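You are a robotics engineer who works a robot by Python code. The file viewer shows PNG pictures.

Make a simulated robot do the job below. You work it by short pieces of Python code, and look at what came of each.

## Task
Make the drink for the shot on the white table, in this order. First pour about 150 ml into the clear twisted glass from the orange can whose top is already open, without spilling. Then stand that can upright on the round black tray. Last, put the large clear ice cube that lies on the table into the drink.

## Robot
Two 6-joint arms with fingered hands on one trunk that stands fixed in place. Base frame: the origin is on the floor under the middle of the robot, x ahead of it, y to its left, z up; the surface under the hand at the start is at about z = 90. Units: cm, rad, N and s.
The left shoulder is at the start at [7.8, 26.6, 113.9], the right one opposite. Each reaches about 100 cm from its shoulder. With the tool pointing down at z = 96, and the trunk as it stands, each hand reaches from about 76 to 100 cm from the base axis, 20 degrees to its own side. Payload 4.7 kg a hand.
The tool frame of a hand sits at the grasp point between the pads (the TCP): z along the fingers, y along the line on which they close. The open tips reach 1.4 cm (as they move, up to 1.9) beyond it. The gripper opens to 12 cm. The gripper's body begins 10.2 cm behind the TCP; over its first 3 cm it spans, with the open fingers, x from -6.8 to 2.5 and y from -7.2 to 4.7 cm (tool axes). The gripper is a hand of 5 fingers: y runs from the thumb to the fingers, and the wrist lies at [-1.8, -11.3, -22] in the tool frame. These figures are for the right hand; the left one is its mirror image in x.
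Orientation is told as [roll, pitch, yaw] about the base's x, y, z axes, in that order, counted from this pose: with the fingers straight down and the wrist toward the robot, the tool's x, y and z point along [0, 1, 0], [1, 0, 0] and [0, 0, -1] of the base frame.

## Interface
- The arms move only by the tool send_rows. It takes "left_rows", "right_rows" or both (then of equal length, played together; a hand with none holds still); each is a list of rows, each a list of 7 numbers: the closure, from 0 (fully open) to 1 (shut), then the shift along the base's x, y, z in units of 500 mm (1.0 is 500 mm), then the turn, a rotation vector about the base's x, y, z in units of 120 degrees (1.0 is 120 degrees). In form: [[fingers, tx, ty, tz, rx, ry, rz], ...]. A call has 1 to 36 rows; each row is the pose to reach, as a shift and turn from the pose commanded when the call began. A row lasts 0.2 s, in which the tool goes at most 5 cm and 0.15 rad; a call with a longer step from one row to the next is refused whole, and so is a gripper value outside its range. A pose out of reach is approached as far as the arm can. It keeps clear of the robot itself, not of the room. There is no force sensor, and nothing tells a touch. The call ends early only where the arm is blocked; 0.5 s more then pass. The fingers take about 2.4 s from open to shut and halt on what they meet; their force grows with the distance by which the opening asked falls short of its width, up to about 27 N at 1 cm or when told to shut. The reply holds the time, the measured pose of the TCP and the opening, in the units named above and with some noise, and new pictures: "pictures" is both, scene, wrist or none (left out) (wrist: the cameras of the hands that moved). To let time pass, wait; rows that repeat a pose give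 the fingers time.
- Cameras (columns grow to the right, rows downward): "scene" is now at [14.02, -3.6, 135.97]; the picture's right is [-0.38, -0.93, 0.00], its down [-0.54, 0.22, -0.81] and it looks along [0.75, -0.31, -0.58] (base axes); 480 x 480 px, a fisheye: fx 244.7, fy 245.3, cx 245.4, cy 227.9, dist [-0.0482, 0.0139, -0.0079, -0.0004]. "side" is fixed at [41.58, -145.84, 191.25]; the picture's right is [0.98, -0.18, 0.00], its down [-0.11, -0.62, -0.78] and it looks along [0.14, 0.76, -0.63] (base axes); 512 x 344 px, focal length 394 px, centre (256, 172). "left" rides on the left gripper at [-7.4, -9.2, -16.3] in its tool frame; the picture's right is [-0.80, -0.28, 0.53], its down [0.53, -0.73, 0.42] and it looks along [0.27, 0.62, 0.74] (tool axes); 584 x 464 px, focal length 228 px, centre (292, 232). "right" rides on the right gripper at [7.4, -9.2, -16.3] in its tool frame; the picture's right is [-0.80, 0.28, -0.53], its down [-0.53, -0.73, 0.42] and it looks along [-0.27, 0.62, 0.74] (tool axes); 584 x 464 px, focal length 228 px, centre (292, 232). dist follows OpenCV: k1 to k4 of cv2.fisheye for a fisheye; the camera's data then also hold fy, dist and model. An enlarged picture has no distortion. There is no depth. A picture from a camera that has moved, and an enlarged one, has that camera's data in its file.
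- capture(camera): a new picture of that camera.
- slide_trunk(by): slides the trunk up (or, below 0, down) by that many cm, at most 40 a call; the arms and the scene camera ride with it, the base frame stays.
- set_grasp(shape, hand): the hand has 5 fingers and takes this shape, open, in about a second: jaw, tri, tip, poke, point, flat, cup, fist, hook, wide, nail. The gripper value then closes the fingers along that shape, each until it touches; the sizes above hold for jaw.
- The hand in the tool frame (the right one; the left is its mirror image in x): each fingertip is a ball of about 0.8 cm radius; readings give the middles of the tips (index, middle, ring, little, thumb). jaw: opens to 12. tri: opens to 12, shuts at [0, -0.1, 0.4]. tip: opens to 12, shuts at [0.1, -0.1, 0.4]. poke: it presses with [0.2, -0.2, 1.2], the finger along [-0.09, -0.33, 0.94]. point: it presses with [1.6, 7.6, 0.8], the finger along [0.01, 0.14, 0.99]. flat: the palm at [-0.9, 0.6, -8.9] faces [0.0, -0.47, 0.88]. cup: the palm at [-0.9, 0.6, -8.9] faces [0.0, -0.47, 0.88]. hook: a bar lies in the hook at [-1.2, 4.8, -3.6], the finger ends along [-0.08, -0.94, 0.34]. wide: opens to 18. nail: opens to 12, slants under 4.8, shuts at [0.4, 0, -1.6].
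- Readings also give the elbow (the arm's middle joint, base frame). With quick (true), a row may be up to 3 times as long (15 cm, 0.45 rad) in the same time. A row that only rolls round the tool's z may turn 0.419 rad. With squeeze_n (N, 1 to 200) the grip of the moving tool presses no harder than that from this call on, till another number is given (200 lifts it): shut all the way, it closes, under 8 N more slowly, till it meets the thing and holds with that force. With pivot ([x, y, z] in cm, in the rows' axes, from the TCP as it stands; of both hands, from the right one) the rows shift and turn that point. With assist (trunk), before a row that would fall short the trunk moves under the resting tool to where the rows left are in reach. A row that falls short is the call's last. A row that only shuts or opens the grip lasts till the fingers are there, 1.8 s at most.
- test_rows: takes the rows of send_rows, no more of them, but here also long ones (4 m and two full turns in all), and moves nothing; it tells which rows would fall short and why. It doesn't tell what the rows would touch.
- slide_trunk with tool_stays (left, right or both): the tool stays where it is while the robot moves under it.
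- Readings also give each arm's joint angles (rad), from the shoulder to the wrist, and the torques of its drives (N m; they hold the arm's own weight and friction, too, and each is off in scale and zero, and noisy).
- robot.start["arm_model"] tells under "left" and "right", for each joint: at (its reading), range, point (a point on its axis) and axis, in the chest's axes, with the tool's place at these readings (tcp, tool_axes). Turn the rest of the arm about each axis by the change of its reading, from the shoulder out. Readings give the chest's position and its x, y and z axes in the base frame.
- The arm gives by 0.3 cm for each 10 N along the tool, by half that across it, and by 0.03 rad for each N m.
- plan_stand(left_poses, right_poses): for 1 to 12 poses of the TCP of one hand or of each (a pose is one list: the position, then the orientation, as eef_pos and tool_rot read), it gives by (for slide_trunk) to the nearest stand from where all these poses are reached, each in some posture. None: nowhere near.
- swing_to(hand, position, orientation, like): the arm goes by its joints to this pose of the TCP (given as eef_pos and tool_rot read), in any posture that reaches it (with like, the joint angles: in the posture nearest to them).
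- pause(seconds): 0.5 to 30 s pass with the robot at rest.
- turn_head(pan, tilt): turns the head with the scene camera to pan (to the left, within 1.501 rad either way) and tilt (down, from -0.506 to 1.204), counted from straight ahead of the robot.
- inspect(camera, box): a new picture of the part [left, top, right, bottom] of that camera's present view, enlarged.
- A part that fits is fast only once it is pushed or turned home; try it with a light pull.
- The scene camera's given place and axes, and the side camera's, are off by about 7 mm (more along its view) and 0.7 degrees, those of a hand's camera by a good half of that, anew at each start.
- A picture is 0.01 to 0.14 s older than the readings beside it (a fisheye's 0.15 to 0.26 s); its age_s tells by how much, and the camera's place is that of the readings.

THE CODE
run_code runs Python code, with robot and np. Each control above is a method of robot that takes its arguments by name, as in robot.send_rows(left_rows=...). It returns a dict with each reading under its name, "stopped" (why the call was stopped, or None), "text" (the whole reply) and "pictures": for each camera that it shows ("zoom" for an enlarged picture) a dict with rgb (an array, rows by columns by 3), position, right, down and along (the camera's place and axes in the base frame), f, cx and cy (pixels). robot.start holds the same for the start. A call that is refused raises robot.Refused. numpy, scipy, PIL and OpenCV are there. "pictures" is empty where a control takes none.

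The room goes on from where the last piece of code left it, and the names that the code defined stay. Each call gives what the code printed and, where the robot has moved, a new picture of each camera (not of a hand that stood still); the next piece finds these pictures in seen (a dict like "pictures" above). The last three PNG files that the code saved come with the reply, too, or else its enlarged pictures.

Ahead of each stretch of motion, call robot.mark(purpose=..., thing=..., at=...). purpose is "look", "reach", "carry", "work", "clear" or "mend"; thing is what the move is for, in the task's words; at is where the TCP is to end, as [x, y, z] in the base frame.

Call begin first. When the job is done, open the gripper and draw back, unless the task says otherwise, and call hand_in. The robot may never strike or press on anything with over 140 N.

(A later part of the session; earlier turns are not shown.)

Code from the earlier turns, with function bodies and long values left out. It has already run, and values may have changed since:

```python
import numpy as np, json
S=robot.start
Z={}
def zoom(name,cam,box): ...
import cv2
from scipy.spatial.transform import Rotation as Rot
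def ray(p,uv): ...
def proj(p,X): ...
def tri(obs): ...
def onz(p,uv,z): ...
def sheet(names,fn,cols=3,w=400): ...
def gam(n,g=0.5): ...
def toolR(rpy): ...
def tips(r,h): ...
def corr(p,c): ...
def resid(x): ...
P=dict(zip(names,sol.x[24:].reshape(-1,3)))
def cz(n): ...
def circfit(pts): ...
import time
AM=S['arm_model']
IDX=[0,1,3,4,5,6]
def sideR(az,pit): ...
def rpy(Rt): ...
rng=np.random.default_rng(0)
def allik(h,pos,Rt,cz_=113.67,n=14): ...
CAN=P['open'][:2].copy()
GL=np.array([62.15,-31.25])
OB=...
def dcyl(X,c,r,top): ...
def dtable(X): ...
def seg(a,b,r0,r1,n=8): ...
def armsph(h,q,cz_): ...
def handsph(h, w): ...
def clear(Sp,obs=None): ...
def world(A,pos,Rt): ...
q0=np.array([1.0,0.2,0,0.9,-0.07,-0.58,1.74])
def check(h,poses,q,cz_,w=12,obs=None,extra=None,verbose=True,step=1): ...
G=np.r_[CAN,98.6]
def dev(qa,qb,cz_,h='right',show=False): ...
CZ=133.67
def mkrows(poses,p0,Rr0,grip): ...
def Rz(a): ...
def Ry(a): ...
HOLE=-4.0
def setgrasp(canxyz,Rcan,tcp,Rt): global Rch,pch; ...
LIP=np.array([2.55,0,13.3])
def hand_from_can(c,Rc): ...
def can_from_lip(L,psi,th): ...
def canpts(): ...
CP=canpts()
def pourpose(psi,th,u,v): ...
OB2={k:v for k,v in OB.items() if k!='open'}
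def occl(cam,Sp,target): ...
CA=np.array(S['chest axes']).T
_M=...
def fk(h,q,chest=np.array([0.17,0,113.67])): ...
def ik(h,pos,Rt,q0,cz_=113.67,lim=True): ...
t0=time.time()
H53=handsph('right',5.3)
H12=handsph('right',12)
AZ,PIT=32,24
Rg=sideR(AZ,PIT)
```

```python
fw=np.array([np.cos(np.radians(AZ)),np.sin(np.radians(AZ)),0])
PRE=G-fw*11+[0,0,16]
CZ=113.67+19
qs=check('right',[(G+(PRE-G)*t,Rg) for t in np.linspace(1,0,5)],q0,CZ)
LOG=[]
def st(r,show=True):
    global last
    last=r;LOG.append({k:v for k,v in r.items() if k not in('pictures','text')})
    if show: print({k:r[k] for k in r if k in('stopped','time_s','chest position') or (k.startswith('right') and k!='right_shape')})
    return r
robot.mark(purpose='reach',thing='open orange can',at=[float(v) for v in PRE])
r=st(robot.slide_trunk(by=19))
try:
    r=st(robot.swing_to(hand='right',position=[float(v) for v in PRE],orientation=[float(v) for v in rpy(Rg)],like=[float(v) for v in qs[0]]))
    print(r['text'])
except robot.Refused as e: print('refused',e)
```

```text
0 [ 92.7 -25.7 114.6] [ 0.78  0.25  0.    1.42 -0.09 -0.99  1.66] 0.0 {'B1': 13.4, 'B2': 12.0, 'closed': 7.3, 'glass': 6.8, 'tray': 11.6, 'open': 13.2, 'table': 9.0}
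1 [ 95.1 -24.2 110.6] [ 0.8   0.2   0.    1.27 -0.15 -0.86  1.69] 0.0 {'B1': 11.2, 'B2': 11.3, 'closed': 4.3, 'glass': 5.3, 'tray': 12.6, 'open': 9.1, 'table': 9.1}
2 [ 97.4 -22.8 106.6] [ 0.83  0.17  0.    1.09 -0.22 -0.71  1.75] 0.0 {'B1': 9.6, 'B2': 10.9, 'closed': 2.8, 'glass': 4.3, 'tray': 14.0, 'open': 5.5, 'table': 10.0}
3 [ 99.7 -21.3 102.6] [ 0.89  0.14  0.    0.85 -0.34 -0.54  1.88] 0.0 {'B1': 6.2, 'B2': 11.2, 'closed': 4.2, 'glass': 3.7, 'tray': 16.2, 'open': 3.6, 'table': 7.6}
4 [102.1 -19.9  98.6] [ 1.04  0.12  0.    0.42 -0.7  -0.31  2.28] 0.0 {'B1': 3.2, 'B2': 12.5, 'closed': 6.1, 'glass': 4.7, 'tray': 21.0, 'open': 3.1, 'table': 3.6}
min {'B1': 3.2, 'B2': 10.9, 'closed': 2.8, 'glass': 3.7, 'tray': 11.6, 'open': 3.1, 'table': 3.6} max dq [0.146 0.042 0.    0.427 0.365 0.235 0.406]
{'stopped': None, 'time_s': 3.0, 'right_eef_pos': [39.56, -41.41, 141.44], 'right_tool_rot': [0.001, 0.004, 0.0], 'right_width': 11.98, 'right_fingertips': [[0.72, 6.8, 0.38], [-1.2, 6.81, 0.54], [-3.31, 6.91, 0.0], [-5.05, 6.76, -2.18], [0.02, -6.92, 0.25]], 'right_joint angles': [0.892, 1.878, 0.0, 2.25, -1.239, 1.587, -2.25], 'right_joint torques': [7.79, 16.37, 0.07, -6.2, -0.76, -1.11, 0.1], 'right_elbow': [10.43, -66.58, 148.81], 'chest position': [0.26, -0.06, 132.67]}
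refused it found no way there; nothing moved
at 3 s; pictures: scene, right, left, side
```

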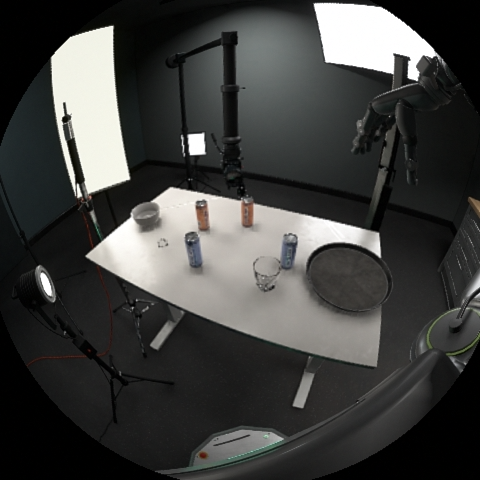

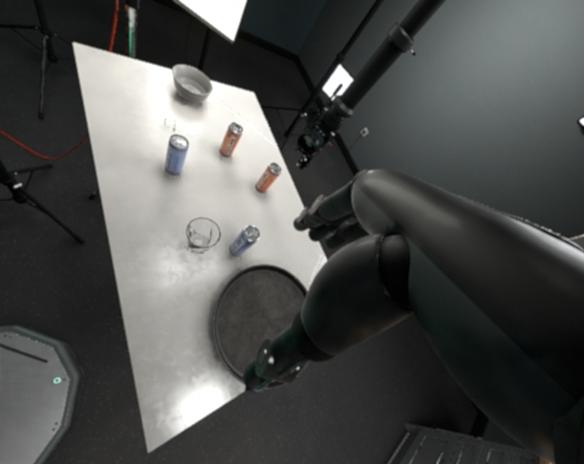

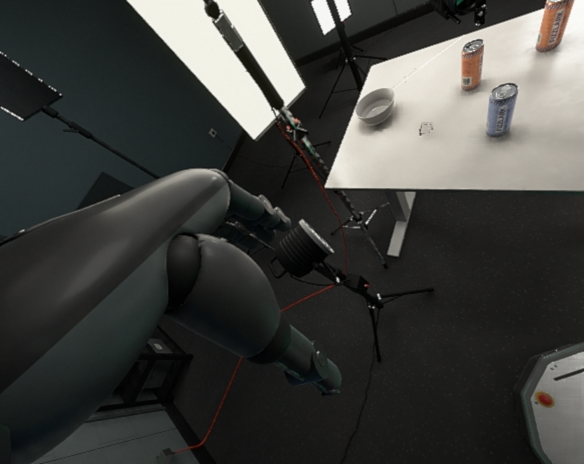

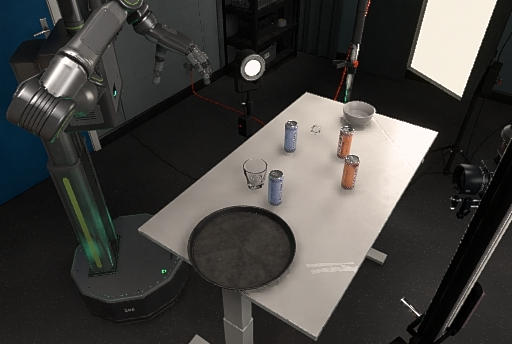

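```python
from scipy.optimize import minimize
qN=np.array(last['right_joint angles']);qP=qs[0].copy();CH=np.array([.17,0,CZ])
def leg(qa,qb,h='right',n=13,ch=None):
    F=[fk(h,qa*(1-t)+qb*t,CH if ch is None else ch) for t in np.linspace(0,1,n)];Pp=np.array([f[0] for f in F])
    a,b=Pp[0],Pp[-1];d=b-a;t=np.clip((Pp-a)@d/(d@d+1e-9),0,1)
    dv=np.linalg.norm(Pp-a-np.outer(t,d),axis=1).max();L=np.linalg.norm(np.diff(Pp,axis=0),axis=1).sum()
    ang=sum(np.linalg.norm(cv2.Rodrigues(F[i+1][1]@F[i][1].T)[0]) for i in range(n-1))
    return dv,L,ang,min(a[2],b[2])-Pp[:,2].min(),Pp
def cost(x):
    q=np.zeros(7);q[IDX]=x;a=leg(qN,q);b=leg(q,qP)
    return a[1]+b[1]+10*(a[2]+b[2])+5*max(0,a[0]-15)**2+5*max(0,a[3]-2)**2+5*max(0,114-min(a[4][:,2].min(),b[4][:,2].min()))**2
bn=[(-0.8,2.5),(0.1,1.0),(0.6,2.4),(-1.8,1.8),(-1.8,-0.3),(-2.8,2.8)]
res=[]
for k in range(6):
    x=np.array([rng.uniform(*b) for b in bn]);s=minimize(cost,x,bounds=bn,method='L-BFGS-B',options={'maxiter':40})
    q=np.zeros(7);q[IDX]=s.x;res.append((s.fun,q));print(round(s.fun,1),q,np.round(leg(qN,q)[:4],1),np.round(leg(q,qP)[:4],1),fk('right',q,CH)[0])
qV=min(res,key=lambda t:t[0])[1]
print(leg(qN,qV)[4].round(0).tolist());print(leg(qV,qP)[4].round(0).tolist())
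```

```text
163.1 [ 0.526  0.1    0.     1.817 -1.8   -0.3   -0.916] [15.1 51.6  3.5  0. ] [ 8.  36.5  4.   0. ] [ 71.254 -30.055 136.841]
229.1 [ 0.98   0.1    0.     2.4    0.428 -0.46  -2.8  ] [15.8 64.9  3.7  1.2] [12.9 79.5  4.4  0. ] [ 43.952 -13.498 167.566]
155.4 [ 0.301  0.1    0.     2.112 -1.462 -0.3    1.986] [15.1 49.4  6.   0. ] [ 4.2 32.5  1.3  0. ] [ 66.417 -27.082 130.665]
155.4 [ 0.302  0.1    0.     2.112 -1.463 -0.3    1.986] [15.  49.4  6.   0. ] [ 4.2 32.5  1.3  0. ] [ 66.426 -27.077 130.676]
163.1 [ 0.526  0.1    0.     1.817 -1.8   -0.3   -0.916] [15.1 51.6  3.5  0. ] [ 8.  36.5  4.   0. ] [ 71.254 -30.055 136.841]
155.4 [ 0.302  0.1    0.     2.112 -1.463 -0.3    1.986] [15.1 49.4  6.   0. ] [ 4.2 32.5  1.3  0. ] [ 66.427 -27.081 130.661]
[[39.0, -41.0, 142.0], [44.0, -35.0, 141.0], [47.0, -29.0, 141.0], [50.0, -25.0, 142.0], [53.0, -23.0, 144.0], [56.0, -22.0, 146.0], [59.0, -22.0, 146.0], [61.0, -23.0, 145.0], [63.0, -24.0, 143.0], [65.0, -25.0, 140.0], [66.0, -26.0, 137.0], [67.0, -26.0, 134.0], [66.0, -27.0, 131.0]]
[[66.0, -27.0, 131.0], [69.0, -28.0, 130.0], [72.0, -28.0, 129.0], [75.0, -29.0, 128.0], [78.0, -29.0, 127.0], [80.0, -30.0, 125.0], [83.0, -30.0, 124.0], [85.0, -30.0, 122.0], [87.0, -29.0, 120.0], [89.0, -29.0, 119.0], [91.0, -28.0, 117.0], [92.0, -27.0, 116.0], [93.0, -26.0, 115.0]]
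at 3 s; pictures: none, as the robot has not moved
```

```python
def cost(x):
    q=np.zeros(7);q[IDX]=x;a=leg(qN,q);b=leg(q,qP)
    return a[1]+b[1]+10*(a[2]+b[2])+5*max(0,a[0]-16.5)**2+5*max(0,a[3]-2)**2
bn=[(0.3,2.5),(0.25,1.0),(0.6,2.3),(-1.4,1.8),(-1.8,-0.42),(-2.8,2.8)]
s=minimize(cost,qV[IDX],bounds=bn,method='L-BFGS-B');qV=np.zeros(7);qV[IDX]=s.x
pV,RV,ptsV,_=fk('right',qV,CH);print(qV,pV,ptsV[3],np.round(leg(qN,qV)[:4],1),np.round(leg(qV,qP)[:4],1))
d1=dev(qN,qV,CZ);d2=dev(qV,qP,CZ);print(d1,d2)
if min(d1[2].values())>4 and min(d2[2].values())>4:
  try:
    r=st(robot.swing_to(hand='right',position=[float(v) for v in pV],orientation=[float(v) for v in rpy(RV)],like=[float(v) for v in qV]))
  except robot.Refused as e: print('refused',e)
```

```text
[ 0.317  0.25   0.     2.154 -1.35  -0.42   2.095] [ 64.916 -31.45  134.061] [ 24.    -36.263  94.432] [16.6 49.3  6.1  0. ] [ 5.6 36.9  1.3  0. ]
(np.float64(16.7), np.float64(49.5), {'B1': 30.6, 'B2': 20.4, 'closed': 38.2, 'glass': 14.8, 'tray': 7.1, 'open': 41.2, 'table': -0.9}) (np.float64(5.6), np.float64(36.9), {'B1': 13.4, 'B2': 12.0, 'closed': 7.3, 'glass': 6.7, 'tray': 8.6, 'open': 13.2, 'table': -0.9})
at 3 s; pictures: none, as the robot has not moved
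```

```python
def tclr(qa,qb,n=7):
    m=99
    for t in np.linspace(0,1,n):
        A=armsph('right',qa*(1-t)+qb*t,CZ);m=min(m,(dtable(A[:,:3])-A[:,3]).min())
    return m
def cost(x):
    q=np.zeros(7);q[IDX]=x;a=leg(qN,q);b=leg(q,qP)
    return a[1]+b[1]+10*(a[2]+b[2])+5*max(0,a[0]-16.5)**2+5*max(0,a[3]-2)**2+5*max(0,7-min(tclr(qN,q),tclr(q,qP)))**2
bn=[(0.0,2.5),(0.2,1.1),(0.6,2.3),(-1.7,1.8),(-1.8,-0.38),(-2.8,2.8)]
res=[]
for x in ([0.6,0.3,1.9,-1.4,-0.42,2.1],[0.4,0.7,2.0,-1.4,-0.42,2.1],[0.6,0.3,1.7,-1.6,-0.4,-0.9]):
    s=minimize(cost,x,bounds=bn,method='L-BFGS-B',options={'maxiter':40});q=np.zeros(7);q[IDX]=s.x;res.append((s.fun,q))
    pV,RV,ptsV,_=fk('right',q,CH);print(round(s.fun,1),q,pV,ptsV[3],np.round(leg(qN,q)[:4],1),np.round(leg(q,qP)[:4],1),tclr(qN,q),tclr(q,qP))
```

```text
168.4 [ 0.727  0.2    0.     1.759 -1.699 -0.38   1.382] [ 78.821 -28.134 144.046] [ 39.091 -31.167 103.719] [16.5 60.3  5.3  0. ] [ 5.6 35.2  1.9  0. ] 6.851115202847825 6.851115202847825
169.1 [ 0.555  0.567  0.     2.009 -1.071 -0.38   1.969] [ 70.684 -33.991 145.278] [ 32.573 -47.172 104.552] [16.5 51.9  5.9  0. ] [ 8.2 43.1  1.5  0. ] 6.854084001701781 6.854084001701781
171.9 [ 0.73   0.2    0.     1.641 -1.694 -0.38  -0.855] [ 77.23  -32.249 143.792] [ 39.189 -31.137 103.816] [16.6 58.   3.6  0. ] [ 8.5 39.1  3.9  0. ] 6.946824710341178 6.946824710341178
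at 3 s; pictures: none, as the robot has not moved
```

```python
qV=res[0][1];pV,RV,ptsV,_=fk('right',qV,CH)
print(dev(qN,qV,CZ),dev(qV,qP,CZ))
robot.mark(purpose='reach',thing='open orange can',at=[float(v) for v in PRE])
try:
    r=st(robot.swing_to(hand='right',position=[float(v) for v in pV],orientation=[float(v) for v in rpy(RV)],like=[float(v) for v in qV]))
    print(pV,rpy(RV))
except robot.Refused as e: print('refused',e)
```

```text
(np.float64(16.5), np.float64(60.4), {'B1': 25.6, 'B2': 14.9, 'closed': 36.3, 'glass': 9.1, 'tray': 9.9, 'open': 37.0, 'table': 6.9}) (np.float64(5.6), np.float64(35.2), {'B1': 13.4, 'B2': 12.0, 'closed': 7.3, 'glass': 6.8, 'tray': 11.1, 'open': 13.2, 'table': 6.9})
refused it found no way there; nothing moved
at 3 s; pictures: scene, side
```

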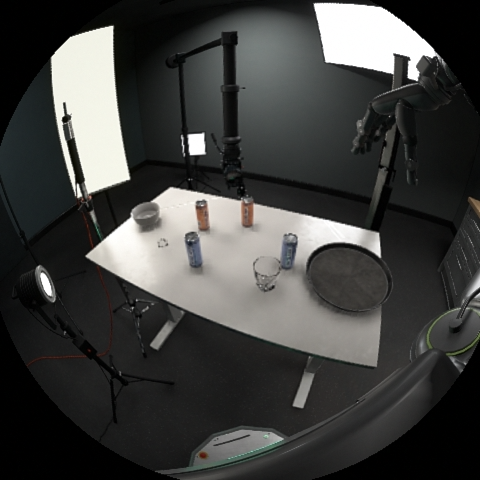

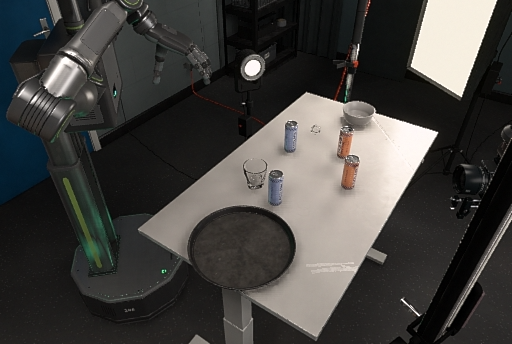

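```python
def cur(h='right'): return np.array(last[h+'_eef_pos']),toolR(last[h+'_tool_rot'])
def jpath(qs_,n):
    qs_=np.array(qs_);s=np.r_[0,np.cumsum(np.linalg.norm(np.diff(qs_,axis=0),axis=1))];t=np.linspace(0,s[-1],n+1)[1:]
    return np.array([np.interp(t,s,qs_[:,i]) for i in range(7)]).T
p0,Rr0=cur()
for nm,path in (('v1',[qN,res[0][1],qP]),('v2',[qN,res[1][1],qP]),('v3',[qN,res[2][1],qP]),('direct',[qN,qP])):
    Q=jpath(path,36);poses=[fk('right',q,CH)[:2] for q in Q]
    try: print(nm,robot.test_rows(right_rows=mkrows(poses,p0,Rr0,0))['text'])
    except robot.Refused as e: print(nm,'refused',e)
for nm,q in (('v1',res[0][1]),('v2',res[1][1]),('v3',res[2][1])):
    Pp=leg(qN,q)[4];t=np.linspace(0,1,13)[:,None];print(nm,np.linalg.norm(Pp-(Pp[0]*(1-t)+Pp[-1]*t),axis=1).max())
```

```text
v1 right hand would fall short: row 17, 18, 19, 20, 21, 22, 23, 24, 25, 26, 27, 28, 29, 30, 31, 32, 33, 34, 35, 36 (row 17: joint 5 at its end (1 is at the shoulder); short by 1.3 cm and 4.224 rad; another posture of the arm reaches the last pose; with assist the robot looks for a place from which the rows are in reach)
right fingertips at the last pose, as now bent (base frame): [[96.5, -31.0, 115.3], [95.9, -31.4, 113.4], [94.9, -32.1, 111.8], [92.5, -33.4, 111.1], [89.0, -19.5, 114.7]]
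v2 right hand would fall short: row 17 (row 17: joint 5 at its end (1 is at the shoulder); short by 1.2 cm and 4.468 rad; another posture of the arm reaches the last pose; with assist the robot looks for a place from which the rows are in reach)
right fingertips at the last pose, as now bent (base frame): [[96.5, -31.0, 115.3], [95.9, -31.4, 113.4], [94.9, -32.1, 111.8], [92.5, -33.4, 111.1], [89.0, -19.5, 114.7]]
v3 right hand would fall short: row 15, 16, 17, 18, 19, 20, 21, 22, 23, 24, 25, 35, 36 (row 15: the arm can't take that pose from this posture; short by 1.9 cm and 0.14 rad; another posture of the arm reaches the last pose; with assist the robot looks for a place from which the rows are in reach)
right fingertips at the last pose, as now bent (base frame): [[96.5, -31.0, 115.3], [95.9, -31.4, 113.4], [94.9, -32.1, 111.8], [92.5, -33.4, 111.1], [89.0, -19.5, 114.7]]
direct right hand would fall short: row 18 (row 18: joint 5 at its end (1 is at the shoulder); short by 2.5 cm and 4.712 rad; another posture of the arm reaches the last pose; with assist the robot looks for a place from which the rows are in reach)
right fingertips at the last pose, as now bent (base frame): [[96.5, -31.0, 115.3], [95.9, -31.4, 113.4], [94.9, -32.1, 111.8], [92.5, -33.4, 111.1], [89.0, -19.5, 114.7]]
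v1 17.834403975193375
v2 17.416683036453954
v3 17.868158277039498
at 3 s; pictures: scene, side
```

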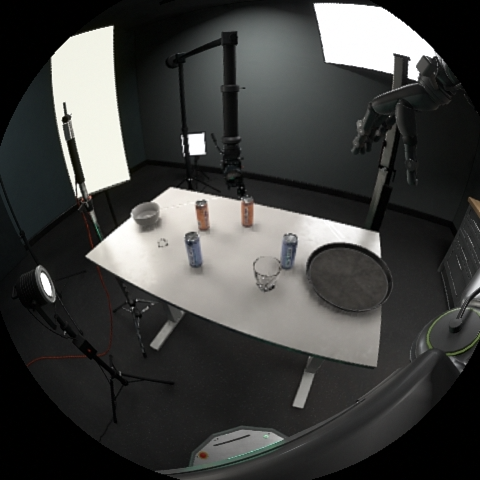

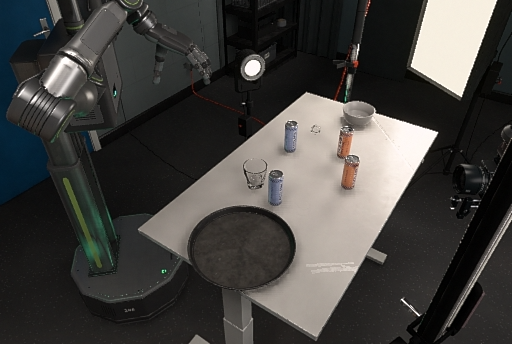

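```python
def mkrows(poses,p0,Rr0,grip):
    grip=np.broadcast_to(grip,(len(poses),));rows=[];prev=np.zeros(3)
    for (p,Rt),g in zip(poses,grip):
        v=Rot.from_matrix(Rt@Rr0.T).as_rotvec();n=np.linalg.norm(v)
        if n>1e-6:
            v2=v*(1-2*np.pi/n)
            if np.linalg.norm(v2-prev)<np.linalg.norm(v-prev): v=v2
        prev=v;rows.append([float(g)]+list(map(float,(p-p0)/50))+list(map(float,v/np.radians(120))))
    return rows
def bez(C,t):
    from math import comb
    C=np.array(C);n=len(C)-1;t=np.atleast_1d(t)[:,None]
    return sum(comb(n,i)*t**i*(1-t)**(n-i)*C[i] for i in range(n+1))
def ang(A,B): return np.linalg.norm(cv2.Rodrigues(A@B.T)[0])
def ctrl(x,qa,qb):
    C=[qa]
    for k in range(len(x)//6):
        q=np.zeros(7);q[IDX]=x[6*k:6*k+6];C.append(q)
    return C+[qb]
def cost(x):
    Q=bez(ctrl(x,qN,qP),np.linspace(0,1,15));F=[fk('right',q,CH) for q in Q];Pp=np.array([f[0] for f in F])
    d=np.linalg.norm(np.diff(Pp,axis=0),axis=1);a=np.array([ang(F[i+1][1],F[i][1]) for i in range(14)])
    el=np.array([f[2][3] for f in F]);pen=(np.maximum(0,13.5-dtable(el))**2).sum()+(np.maximum(0,114-Pp[:,2])**2).sum()
    return np.sqrt(14*(d**2).sum())+14*np.sqrt(14*(a**2).sum())+3*np.sqrt(14*(np.diff(Q,axis=0)**2).sum())+2*pen
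x0=np.r_[(qN*2/3+qP/3)[IDX],(qN/3+qP*2/3)[IDX]]
bn=[(-0.5,2.5),(0.15,2.3),(0.3,2.45),(-2.5,2.5),(-1.9,1.9),(-2.9,2.9)]*2
s=minimize(cost,x0,bounds=bn,method='L-BFGS-B',options={'maxiter':60});C1=ctrl(s.x,qN,qP)
def resample(F,dp=4.4,da=0.14,n=None):
    d=np.array([max(np.linalg.norm(F[i+1][0]-F[i][0])/dp,ang(F[i+1][1],F[i][1])/da) for i in range(len(F)-1)])
    s=np.r_[0,np.cumsum(d)];n=n or int(np.ceil(s[-1]));return np.interp(np.linspace(0,s[-1],n+1)[1:],s,np.linspace(0,1,len(F)))
T=resample([fk('right',q,CH) for q in bez(C1,np.linspace(0,1,200))]);Q1=bez(C1,T);print(len(T))
for i,q in enumerate(Q1):
    p,Rt,pts,_=fk('right',q,CH)
    if i%3==0 or i==len(Q1)-1: print(i,q.round(2),p.round(0),min(clear(np.vstack([armsph('right',q,CZ),world(H12,p,Rt)])).values()))
poses=[fk('right',q,CH)[:2] for q in bez(C1,resample([fk('right',q,CH) for q in bez(C1,np.linspace(0,1,200))],n=36))]
print(robot.test_rows(right_rows=mkrows(poses,p0,Rr0,0))['text'])
```

```text
50
0 [ 0.87  1.83  0.    2.19 -1.21  1.6  -2.18] [ 40. -41. 141.] 40.1
3 [ 0.81  1.68  0.    2.04 -1.13  1.64 -1.98] [ 43. -40. 140.] 36.3
6 [ 0.76  1.54  0.    1.9  -1.05  1.66 -1.76] [ 46. -39. 139.] 32.5
9 [ 0.71  1.41  0.    1.78 -0.96  1.67 -1.53] [ 49. -38. 138.] 29.6
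12 [ 0.66  1.27  0.    1.67 -0.87  1.65 -1.3 ] [ 53. -37. 136.] 26.7
15 [ 0.62  1.14  0.    1.58 -0.78  1.61 -1.05] [ 56. -36. 135.] 21.7
18 [ 0.59  1.02  0.    1.51 -0.69  1.53 -0.8 ] [ 60. -35. 133.] 17.1
21 [ 0.57  0.91  0.    1.45 -0.6   1.43 -0.54] [ 64. -34. 132.] 13.2
24 [ 0.55  0.8   0.    1.41 -0.52  1.3  -0.29] [ 68. -34. 131.] 10.2
27 [ 0.55  0.7   0.    1.38 -0.44  1.14 -0.03] [ 72. -33. 129.] 7.3
30 [ 0.55  0.62  0.    1.37 -0.36  0.95  0.21] [ 76. -33. 128.] 5.4
33 [ 0.57  0.54  0.    1.36 -0.3   0.72  0.46] [ 80. -32. 127.] 4.9
36 [ 0.59  0.47  0.    1.36 -0.24  0.47  0.69] [ 84. -31. 125.] 3.8
39 [ 0.62  0.41  0.    1.37 -0.19  0.19  0.92] [ 88. -30. 123.] 4.2
42 [ 0.66  0.35  0.    1.39 -0.15 -0.12  1.15] [ 91. -29. 121.] 5.7
45 [ 0.71  0.3   0.    1.4  -0.12 -0.47  1.37] [ 93. -28. 119.] 5.9
48 [ 0.76  0.26  0.    1.42 -0.09 -0.86  1.59] [ 93. -26. 116.] 6.4
49 [ 0.78  0.25  0.    1.42 -0.09 -0.99  1.66] [ 93. -26. 115.] 6.8
right hand would fall short: row 31, 32 (row 31: the arm can't take that pose from this posture; short by 1.5 cm and 0.471 rad; another posture of the arm reaches the last pose; with assist the robot looks for a place from which the rows are in reach)
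right fingertips at the last pose, as now bent (base frame): [[96.5, -31.0, 115.3], [95.9, -31.4, 113.4], [94.9, -32.1, 111.8], [92.5, -33.4, 111.1], [89.0, -19.5, 114.7]]
at 3 s; pictures: scene, side
```

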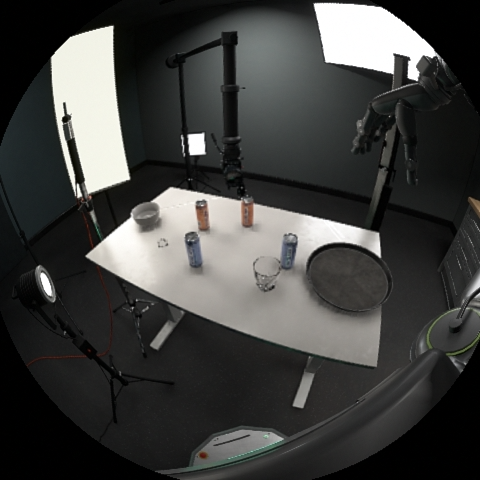

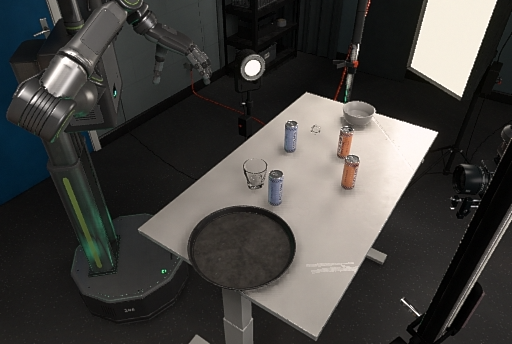

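```python
def cost(x):
    Q=bez(ctrl(x,qN,qP),np.linspace(0,1,15));F=[fk('right',q,CH) for q in Q];Pp=np.array([f[0] for f in F])
    d=np.linalg.norm(np.diff(Pp,axis=0),axis=1);a=np.array([ang(F[i+1][1],F[i][1]) for i in range(14)])
    el=np.array([f[2][3] for f in F]);wr=np.array([f[2][5] for f in F])
    fa=np.vstack([el*(1-t)+wr*t for t in (0.3,0.5,0.7,0.9)])
    pen=(np.maximum(0,14.5-dtable(el))**2).sum()+(np.maximum(0,114-Pp[:,2])**2).sum()+(np.maximum(0,11.8-dcyl(fa,*OB['glass']))**2).sum()
    return np.sqrt(14*(d**2).sum())+18*np.sqrt(14*(a**2).sum())+3*np.sqrt(14*(np.diff(Q,axis=0)**2).sum())+2*pen
s=minimize(cost,s.x,bounds=bn,method='L-BFGS-B',options={'maxiter':60});C1=ctrl(s.x,qN,qP)
T=resample([fk('right',q,CH) for q in bez(C1,np.linspace(0,1,200))],da=0.142);Q1=bez(C1,T);print(len(T))
mc=[]
for i,q in enumerate(Q1):
    p,Rt,pts,_=fk('right',q,CH);mc.append(min(clear(np.vstack([armsph('right',q,CZ),world(H12,p,Rt)])).values()))
    if i%4==0 or i==len(Q1)-1: print(i,q.round(2),p.round(0),mc[-1])
pm,Rm=fk('right',qN,CH)[:2]
K=24
poses=[fk('right',q,CH)[:2] for q in Q1[:K]]
rows=mkrows(poses,pm,Rm,0)
t=robot.test_rows(right_rows=rows);print(t['text'])
if min(mc)>5 and 'short' not in t['text']:
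    robot.mark(purpose='reach',thing='open orange can',at=[float(v) for v in PRE])
    r=st(robot.send_rows(right_rows=rows));print(Q1[K-1])
```

```text
49
0 [ 0.87  1.82  0.    2.2  -1.21  1.6  -2.18] [ 40. -41. 141.] 40.0
4 [ 0.8   1.61  0.    1.99 -1.11  1.66 -1.9 ] [ 44. -39. 140.] 34.5
8 [ 0.73  1.41  0.    1.81 -0.99  1.69 -1.6 ] [ 49. -37. 138.] 30.0
12 [ 0.68  1.23  0.    1.64 -0.87  1.68 -1.28] [ 53. -36. 136.] 25.6
16 [ 0.64  1.06  0.    1.51 -0.74  1.64 -0.94] [ 58. -35. 134.] 19.0
20 [ 0.61  0.9   0.    1.4  -0.61  1.53 -0.59] [ 64. -34. 132.] 13.7
24 [ 0.6   0.76  0.    1.33 -0.49  1.37 -0.24] [ 69. -34. 130.] 10.0
28 [ 0.6   0.64  0.    1.28 -0.38  1.14  0.11] [ 75. -33. 129.] 5.8
32 [ 0.61  0.54  0.    1.26 -0.29  0.85  0.44] [ 81. -32. 127.] 4.3
36 [ 0.64  0.45  0.    1.27 -0.21  0.49  0.76] [ 87. -31. 125.] 2.9
40 [ 0.68  0.37  0.    1.3  -0.15  0.07  1.07] [ 91. -29. 122.] 4.4
44 [ 0.73  0.3   0.    1.35 -0.11 -0.42  1.37] [ 94. -28. 119.] 5.8
48 [ 0.78  0.25  0.    1.42 -0.09 -0.99  1.66] [ 93. -26. 115.] 6.8
every row is in reach
right fingertips at the last pose, as now bent (base frame): [[64.5, -28.4, 128.6], [63.3, -28.8, 130.1], [61.7, -29.4, 131.2], [59.6, -31.4, 131.2], [72.1, -38.8, 133.2]]
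at 3 s; pictures: scene, side
```

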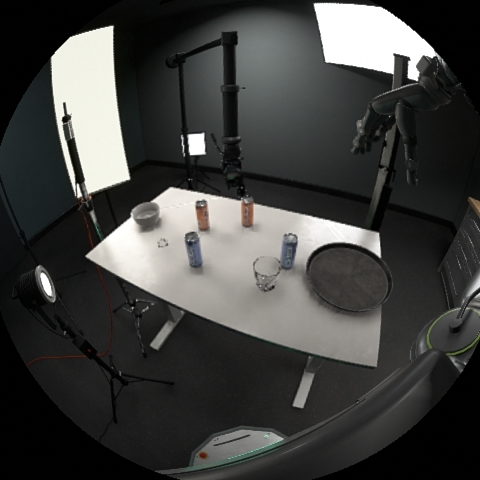

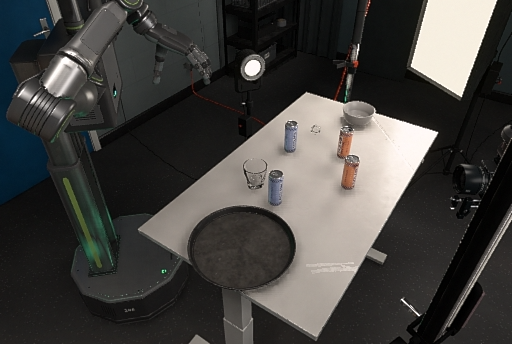

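```python
p,Rt,_,_=fk('right',Q1[36],CH);print(clear(armsph('right',Q1[36],CZ)),clear(world(H12,p,Rt)))
def cost(x):
    Q=bez(ctrl(x,qN,qP),np.linspace(0,1,19));F=[fk('right',q,CH) for q in Q];Pp=np.array([f[0] for f in F])
    d=np.linalg.norm(np.diff(Pp,axis=0),axis=1);a=np.array([ang(F[i+1][1],F[i][1]) for i in range(18)])
    el=np.array([f[2][3] for f in F]);wr=np.array([f[2][5] for f in F]);cm=np.array([f[0]+f[1]@[7.4,-9.2,-16.3] for f in F])
    fa=np.vstack([el*(1-t)+wr*t for t in (0.3,0.5,0.7,0.85,1.0)]+[cm])
    pen=(np.maximum(0,14.5-dtable(el))**2).sum()+(np.maximum(0,114-Pp[:,2])**2).sum()+sum((np.maximum(0,11.6-dcyl(fa,*OB[k]))**2).sum() for k in('glass','B1','B2'))
    return np.sqrt(18*(d**2).sum())+18*np.sqrt(18*(a**2).sum())+3*np.sqrt(18*(np.diff(Q,axis=0)**2).sum())+6*pen
s=minimize(cost,s.x,bounds=bn,method='L-BFGS-B',options={'maxiter':80});C1=ctrl(s.x,qN,qP)
T=resample([fk('right',q,CH) for q in bez(C1,np.linspace(0,1,200))],da=0.142);Q1=bez(C1,T);print(len(T))
mc=[]
for i,q in enumerate(Q1):
    p,Rt,pts,_=fk('right',q,CH);c=clear(np.vstack([armsph('right',q,CZ),world(H12,p,Rt)]));mc.append(min(c.values()))
    if i%4==0 or i==len(Q1)-1: print(i,q.round(2),p.round(0),mc[-1],min(c,key=c.get))
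poses=[fk('right',q,CH)[:2] for q in Q1[:K]]
rows=mkrows(poses,pm,Rm,0)
t=robot.test_rows(right_rows=rows);print(t['text'])
if min(mc)>5 and 'short' not in t['text']:
    robot.mark(purpose='reach',thing='open orange can',at=[float(v) for v in PRE])
    r=st(robot.send_rows(right_rows=rows));print(Q1[K-1])
```

```text
{'B1': 25.4, 'B2': 2.9, 'closed': 21.4, 'glass': 7.2, 'tray': 7.5, 'open': 30.7, 'table': 7.0} {'B1': 20.2, 'B2': 11.8, 'closed': 16.7, 'glass': 12.9, 'tray': 25.7, 'open': 20.6, 'table': 21.9}
49
0 [ 0.87  1.83  0.    2.2  -1.21  1.6  -2.18] [ 40. -41. 141.] 40.1 B2
4 [ 0.79  1.64  0.    2.   -1.1   1.65 -1.88] [ 44. -39. 140.] 35.1 B2
8 [ 0.72  1.46  0.    1.82 -0.98  1.65 -1.57] [ 48. -38. 139.] 30.9 B2
12 [ 0.67  1.28  0.    1.68 -0.86  1.62 -1.25] [ 53. -36. 137.] 27.3 tray
16 [ 0.63  1.11  0.    1.57 -0.73  1.54 -0.91] [ 58. -35. 136.] 20.5 tray
20 [ 0.6   0.95  0.    1.49 -0.62  1.4  -0.56] [ 64. -34. 135.] 14.9 tray
24 [ 0.59  0.8   0.    1.43 -0.51  1.21 -0.22] [ 70. -34. 134.] 10.8 tray
28 [ 0.59  0.68  0.    1.4  -0.41  0.96  0.12] [ 75. -33. 132.] 8.3 tray
32 [ 0.61  0.56  0.    1.39 -0.32  0.67  0.44] [ 81. -32. 130.] 7.4 tray
36 [ 0.63  0.47  0.    1.39 -0.24  0.33  0.76] [ 86. -31. 128.] 6.0 B2
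40 [ 0.67  0.38  0.    1.4  -0.18 -0.06  1.06] [ 90. -30. 125.] 6.7 B2
44 [ 0.72  0.31  0.    1.41 -0.12 -0.5   1.36] [ 93. -28. 120.] 6.6 glass
48 [ 0.78  0.25  0.    1.42 -0.09 -0.99  1.66] [ 93. -26. 115.] 6.8 glass
every row is in reach
right fingertips at the last pose, as now bent (base frame): [[65.5, -28.0, 131.6], [64.2, -28.3, 133.1], [62.5, -28.8, 134.2], [60.3, -30.5, 134.2], [72.1, -39.1, 136.3]]
{'stopped': None, 'time_s': 9.1, 'right_eef_pos': [68.5, -33.95, 134.07], 'right_tool_rot': [-2.283, 0.319, 2.142], 'right_width': 11.98, 'right_fingertips': [[0.72, 6.8, 0.38], [-1.2, 6.81, 0.54], [-3.31, 6.91, 0.0], [-5.05, 6.76, -2.18], [0.02, -6.92, 0.25]], 'right_joint angles': [0.586, 0.845, 0.0, 1.449, -0.525, 1.255, -0.304], 'right_joint torques': [20.21, 22.12, 0.08, 4.55, 1.66, -1.29, 0.16], 'right_elbow': [31.39, -56.32, 112.21], "right joints allow a turn about the tool's z of": [2.967, -2.094], 'chest position': [0.35, -0.09, 132.69]}
[ 0.588  0.838  0.     1.443 -0.533  1.258 -0.303]
at 9 s; pictures: scene, right, side
```

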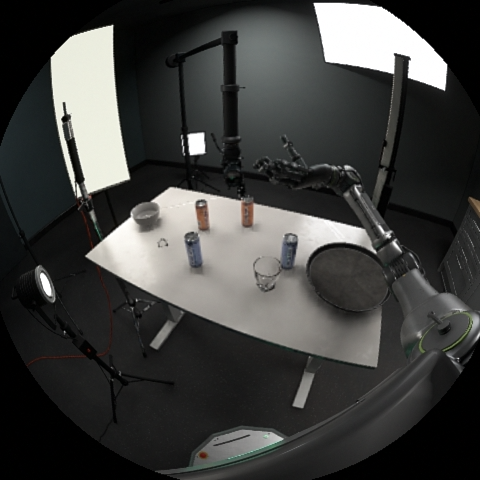

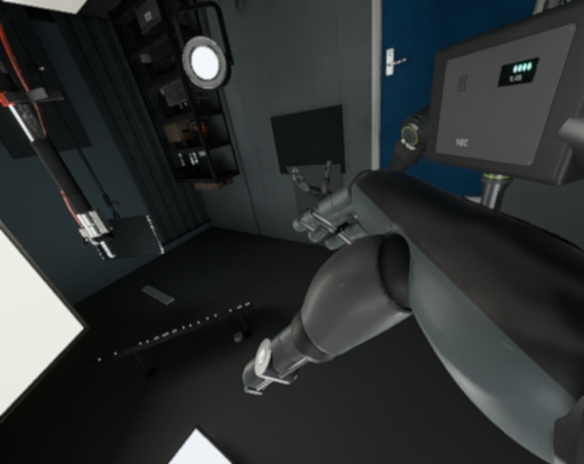

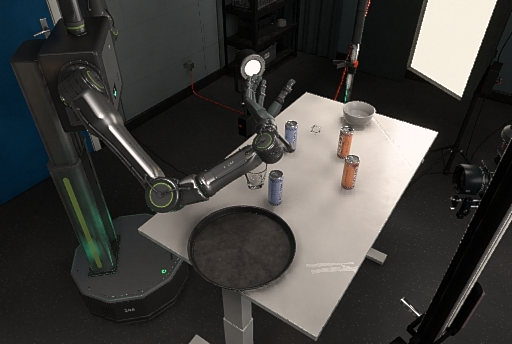

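```python
p0,Rr0=cur()
poses=[fk('right',q,CH)[:2] for q in Q1[K:]]
rows=mkrows(poses,p0,Rr0,0)
t=robot.test_rows(right_rows=rows);print(t['text'])
if 'short' not in t['text']:
    r=st(robot.send_rows(right_rows=rows));print(Q1[-1],PRE,rpy(Rg))
```

```text
every row is in reach
right fingertips at the last pose, as now bent (base frame): [[96.7, -31.0, 115.0], [96.1, -31.4, 113.1], [95.1, -32.1, 111.5], [92.6, -33.4, 110.7], [89.2, -19.6, 114.4]]
{'stopped': None, 'time_s': 15.3, 'right_eef_pos': [92.53, -25.41, 114.58], 'right_tool_rot': [1.149, -0.001, -1.015], 'right_width': 11.98, 'right_fingertips': [[0.72, 6.8, 0.38], [-1.2, 6.81, 0.54], [-3.31, 6.91, 0.0], [-5.05, 6.76, -2.18], [0.02, -6.92, 0.25]], 'right_joint angles': [0.775, 0.243, 0.0, 1.452, -0.093, -1.011, 1.658], 'right_joint torques': [27.22, 9.97, 0.17, 7.78, -0.45, 2.52, -0.26], 'right_elbow': [40.89, -32.45, 105.83], "right joints allow a turn about the tool's z of": [1.92, -0.873], 'chest position': [0.4, 0.12, 132.71]}
[ 0.784  0.246  0.     1.424 -0.085 -0.993  1.659] [ 92.74  -25.707 114.6  ] [ 1.152  0.    -1.012]
at 15 s; pictures: scene, right, side
```

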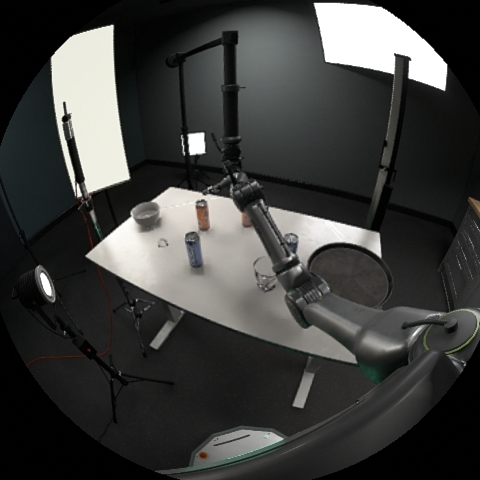

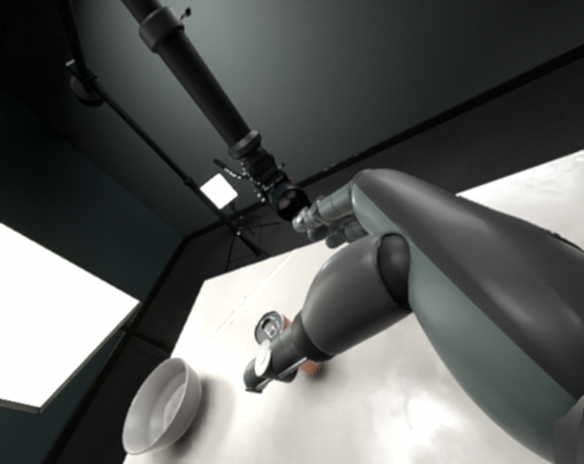

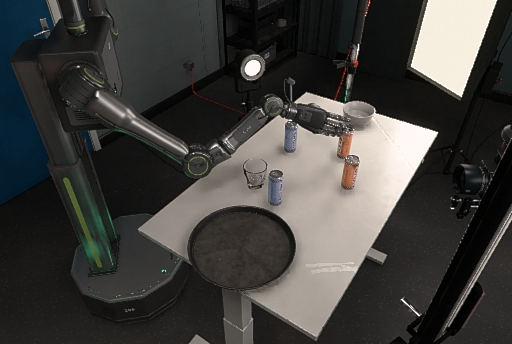

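```python
zoom('right_lid3','right',[235,298,305,354])
def overlay(n,curves,out=None,g=1.0,col=(255,0,0)):
    im=(255*(Z[n]['rgb']/255.)**g).astype(np.uint8).copy();p=cz(n)
    for X in curves:
        for u in proj(p,X): cv2.circle(im,(int(round(u[0])),int(round(u[1]))),1,col,-1)
    Z[out or n+'_o']=dict(Z[n],rgb=im);return out or n+'_o'
def circ(c,r,n=36,Rm=np.eye(3)):
    a=np.linspace(0,2*np.pi,n,endpoint=False);return np.array(c)+np.c_[r*np.cos(a),r*np.sin(a),0*a]@Rm.T
zoom('side_h','side',[260,75,380,165]);zoom('scene_h','scene',[175,165,275,265])
sheet([overlay('right_lid3',[circ(P['open'],2.57)]),overlay('side_h',[tips(last,'right'),circ(P['open'],2.57)],g=0.6),overlay('scene_h',[tips(last,'right'),circ(P['open'],2.57)],g=0.6)],'a.png',2)
```

```text
right_lid3 (464, 584, 3) 1885.5 474.3 -546.9
side_h (344, 512, 3) 1507.8 11.4 370.8
scene_h (480, 480, 3) 1114.8 340.4 303.6
at 15 s; pictures: a.png
```

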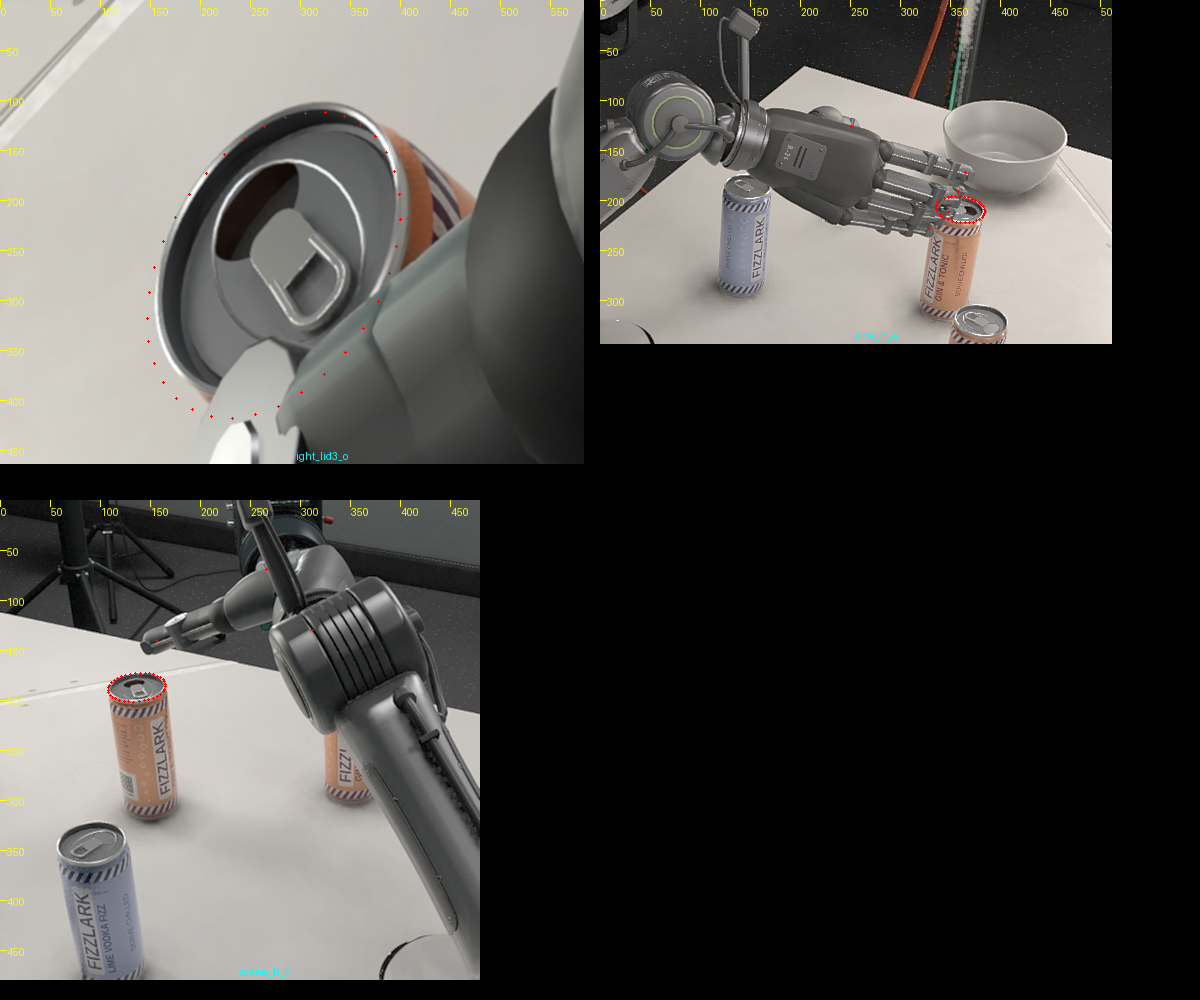

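```python
p=cz('right_lid3')
c,rr=circfit([onz(p,u,103.29) for u in[(155,305),(180,200),(240,130),(330,101),(385,135),(405,210),(175,370),(398,265)]]);print(c,rr)
for a,b in (((297,323),(252,262)),((348,280),(305,228))):
    d=onz(p,b,103.0)-onz(p,a,103.0);print('tab dir',np.degrees(np.arctan2(d[1],d[0])))
for u in[(218,258),(222,205),(255,172),(293,165),(297,195),(257,208),(322,302)]: print(u,onz(p,u,102.8)[:2]-c)
CAN=0.7*c+0.3*P['open'][:2];print(CAN)
G=np.r_[CAN+fw*0.1,98.6]
p0,Rr0=cur();qc=np.array(last['right_joint angles'])
B=bez([p0,p0+np.array([*(fw[:2]*4.5),-3.0]),G-fw*2.5+[0,0,6.0],G],np.linspace(0,1,11))
OB['open']=(CAN,2.7,103.3)
qs=check('right',[(b,Rg) for b in B],qc,132.7,w=10.5)
```

```text
[102.175 -20.101] 2.57585219380684
tab dir -0.4133152386848212
tab dir 0.3589363471265353
(218, 258) [1.321 1.028]
(222, 205) [2.121 0.435]
(255, 172) [ 2.04  -0.363]
(293, 165) [ 1.427 -0.942]
(297, 195) [ 0.866 -0.668]
(257, 208) [ 1.402 -0.006]
(322, 302) [-1.183  0.108]
[102.143 -20.034]
Traceback (most recent call last):
  File "code29", line 7, in <module>
    G=np.r_[CAN+fw*0.1,98.6]
            ~~~^~~~~~~
ValueError: operands could not be broadcast together with shapes (2,) (3,)
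at 15 s; pictures: none, as the robot has not moved
```

```python
HOLE=0.0
G=np.r_[CAN+fw[:2]*0.1,98.6]
p0,Rr0=cur();qc=np.array(last['right_joint angles'])
def ease(n): t=np.linspace(0,1,n+1)[1:];return t*t*(3-2*t)
B=bez([p0,p0+np.array([*(fw[:2]*4.5),-3.0]),G-fw*2.5+[0,0,6.0],G],ease(14))
OB['open']=(CAN,2.7,103.3)
poses=[(b,Rg) for b in B]
qs=check('right',poses,qc,132.7,w=10.5,step=2)
rows=mkrows(poses,p0,Rr0,np.minimum(0.15,np.linspace(0.03,0.3,14)))
t=robot.test_rows(right_rows=rows);print(t['text'])
if 'short' not in t['text']:
    robot.mark(purpose='reach',thing='open orange can',at=[float(v) for v in G])
    r=st(robot.send_rows(right_rows=rows));print(G,rpy(Rg))
    zoom('right_g','right',[170,130,400,400]);zoom('side_g','side',[290,105,380,175]);zoom('scene_g','scene',[175,180,245,250])
    sheet([overlay('right_g',[tips(last,'right'),circ(np.r_[CAN,103.29],2.57)]),overlay('side_g',[tips(last,'right')],g=0.6),overlay('scene_g',[tips(last,'right')],g=0.6)],'a.png',2)
```

```text
0 [ 92.7 -25.3 114.4] [ 0.78  0.24  0.    1.42 -0.09 -0.99  1.66] 0.0 {'B1': 13.5, 'B2': 12.2, 'closed': 7.6, 'glass': 6.7, 'tray': 11.7, 'open': 12.2, 'table': 8.9}
2 [ 93.9 -24.6 113.4] [ 0.8   0.22  0.    1.36 -0.12 -0.94  1.67] 0.0 {'B1': 13.0, 'B2': 12.0, 'closed': 6.8, 'glass': 6.3, 'tray': 12.3, 'open': 10.6, 'table': 9.3}
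4 [ 95.8 -23.5 111.1] [ 0.82  0.19  0.    1.24 -0.16 -0.85  1.7 ] 0.0 {'B1': 12.1, 'B2': 11.8, 'closed': 5.3, 'glass': 5.6, 'tray': 13.3, 'open': 7.8, 'table': 9.9}
6 [ 98.  -22.3 107.7] [ 0.86  0.17  0.    1.07 -0.22 -0.72  1.76] 0.0 {'B1': 9.9, 'B2': 11.6, 'closed': 3.9, 'glass': 4.8, 'tray': 14.7, 'open': 4.6, 'table': 10.9}
8 [100.  -21.2 104. ] [ 0.91  0.15  0.    0.86 -0.32 -0.57  1.86] 0.0 {'B1': 6.9, 'B2': 11.6, 'closed': 4.7, 'glass': 4.4, 'tray': 16.5, 'open': 2.8, 'table': 8.9}
10 [101.4 -20.5 100.8] [ 0.97  0.13  0.    0.63 -0.47 -0.42  2.02] 0.0 {'B1': 4.6, 'B2': 11.9, 'closed': 5.7, 'glass': 4.4, 'tray': 18.8, 'open': 2.5, 'table': 5.7}
12 [102.1 -20.   98.9] [ 1.04  0.13  0.    0.43 -0.68 -0.31  2.26] 0.0 {'B1': 3.5, 'B2': 12.4, 'closed': 6.2, 'glass': 4.8, 'tray': 21.0, 'open': 2.5, 'table': 3.8}
13 [102.2 -20.   98.6] [ 1.06  0.12  0.    0.38 -0.74 -0.29  2.32] 0.0 {'B1': 3.3, 'B2': 12.5, 'closed': 6.3, 'glass': 5.0, 'tray': 21.3, 'open': 2.4, 'table': 3.5}
min {'B1': 3.3, 'B2': 11.5, 'closed': 3.9, 'glass': 4.4, 'tray': 11.7, 'open': 2.4, 'table': 3.5} max dq [0.036 0.014 0.    0.115 0.111 0.077 0.122]
every row is in reach
right fingertips at the last pose, as now bent (base frame): [[106.4, -25.5, 99.0], [105.8, -25.9, 97.1], [104.8, -26.7, 95.5], [102.4, -28.0, 94.7], [98.9, -14.1, 98.4]]
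{'stopped': None, 'time_s': 18.8, 'right_eef_pos': [102.59, -20.17, 98.38], 'right_tool_rot': [1.151, -0.002, -1.015], 'right_width': 10.15, 'right_fingertips': [[0.71, 5.92, 0.41], [-1.27, 6.03, 0.51], [-3.4, 6.08, -0.01], [-5.04, 5.7, -1.67], [0.0, -6.15, 0.44]], 'right_joint angles': [1.044, 0.126, 0.0, 0.414, -0.707, -0.305, 2.288], 'right_joint torques': [31.29, 8.98, 0.18, 8.44, -0.41, 1.19, -0.24], 'right_elbow': [46.98, -24.62, 114.26], "right joints allow a turn about the tool's z of": [0.524, 0.0], 'chest position': [0.44, 0.17, 132.71]}
[102.228 -19.981  98.6  ] [ 1.152  0.    -1.012]
right_g (464, 584, 3) 391.1 304.0 175.3
side_g (344, 512, 3) 1938.6 -132.2 329.3
scene_g (480, 480, 3) 1600.6 482.5 329.2
at 19 s; pictures: scene, right, side, a.png
```

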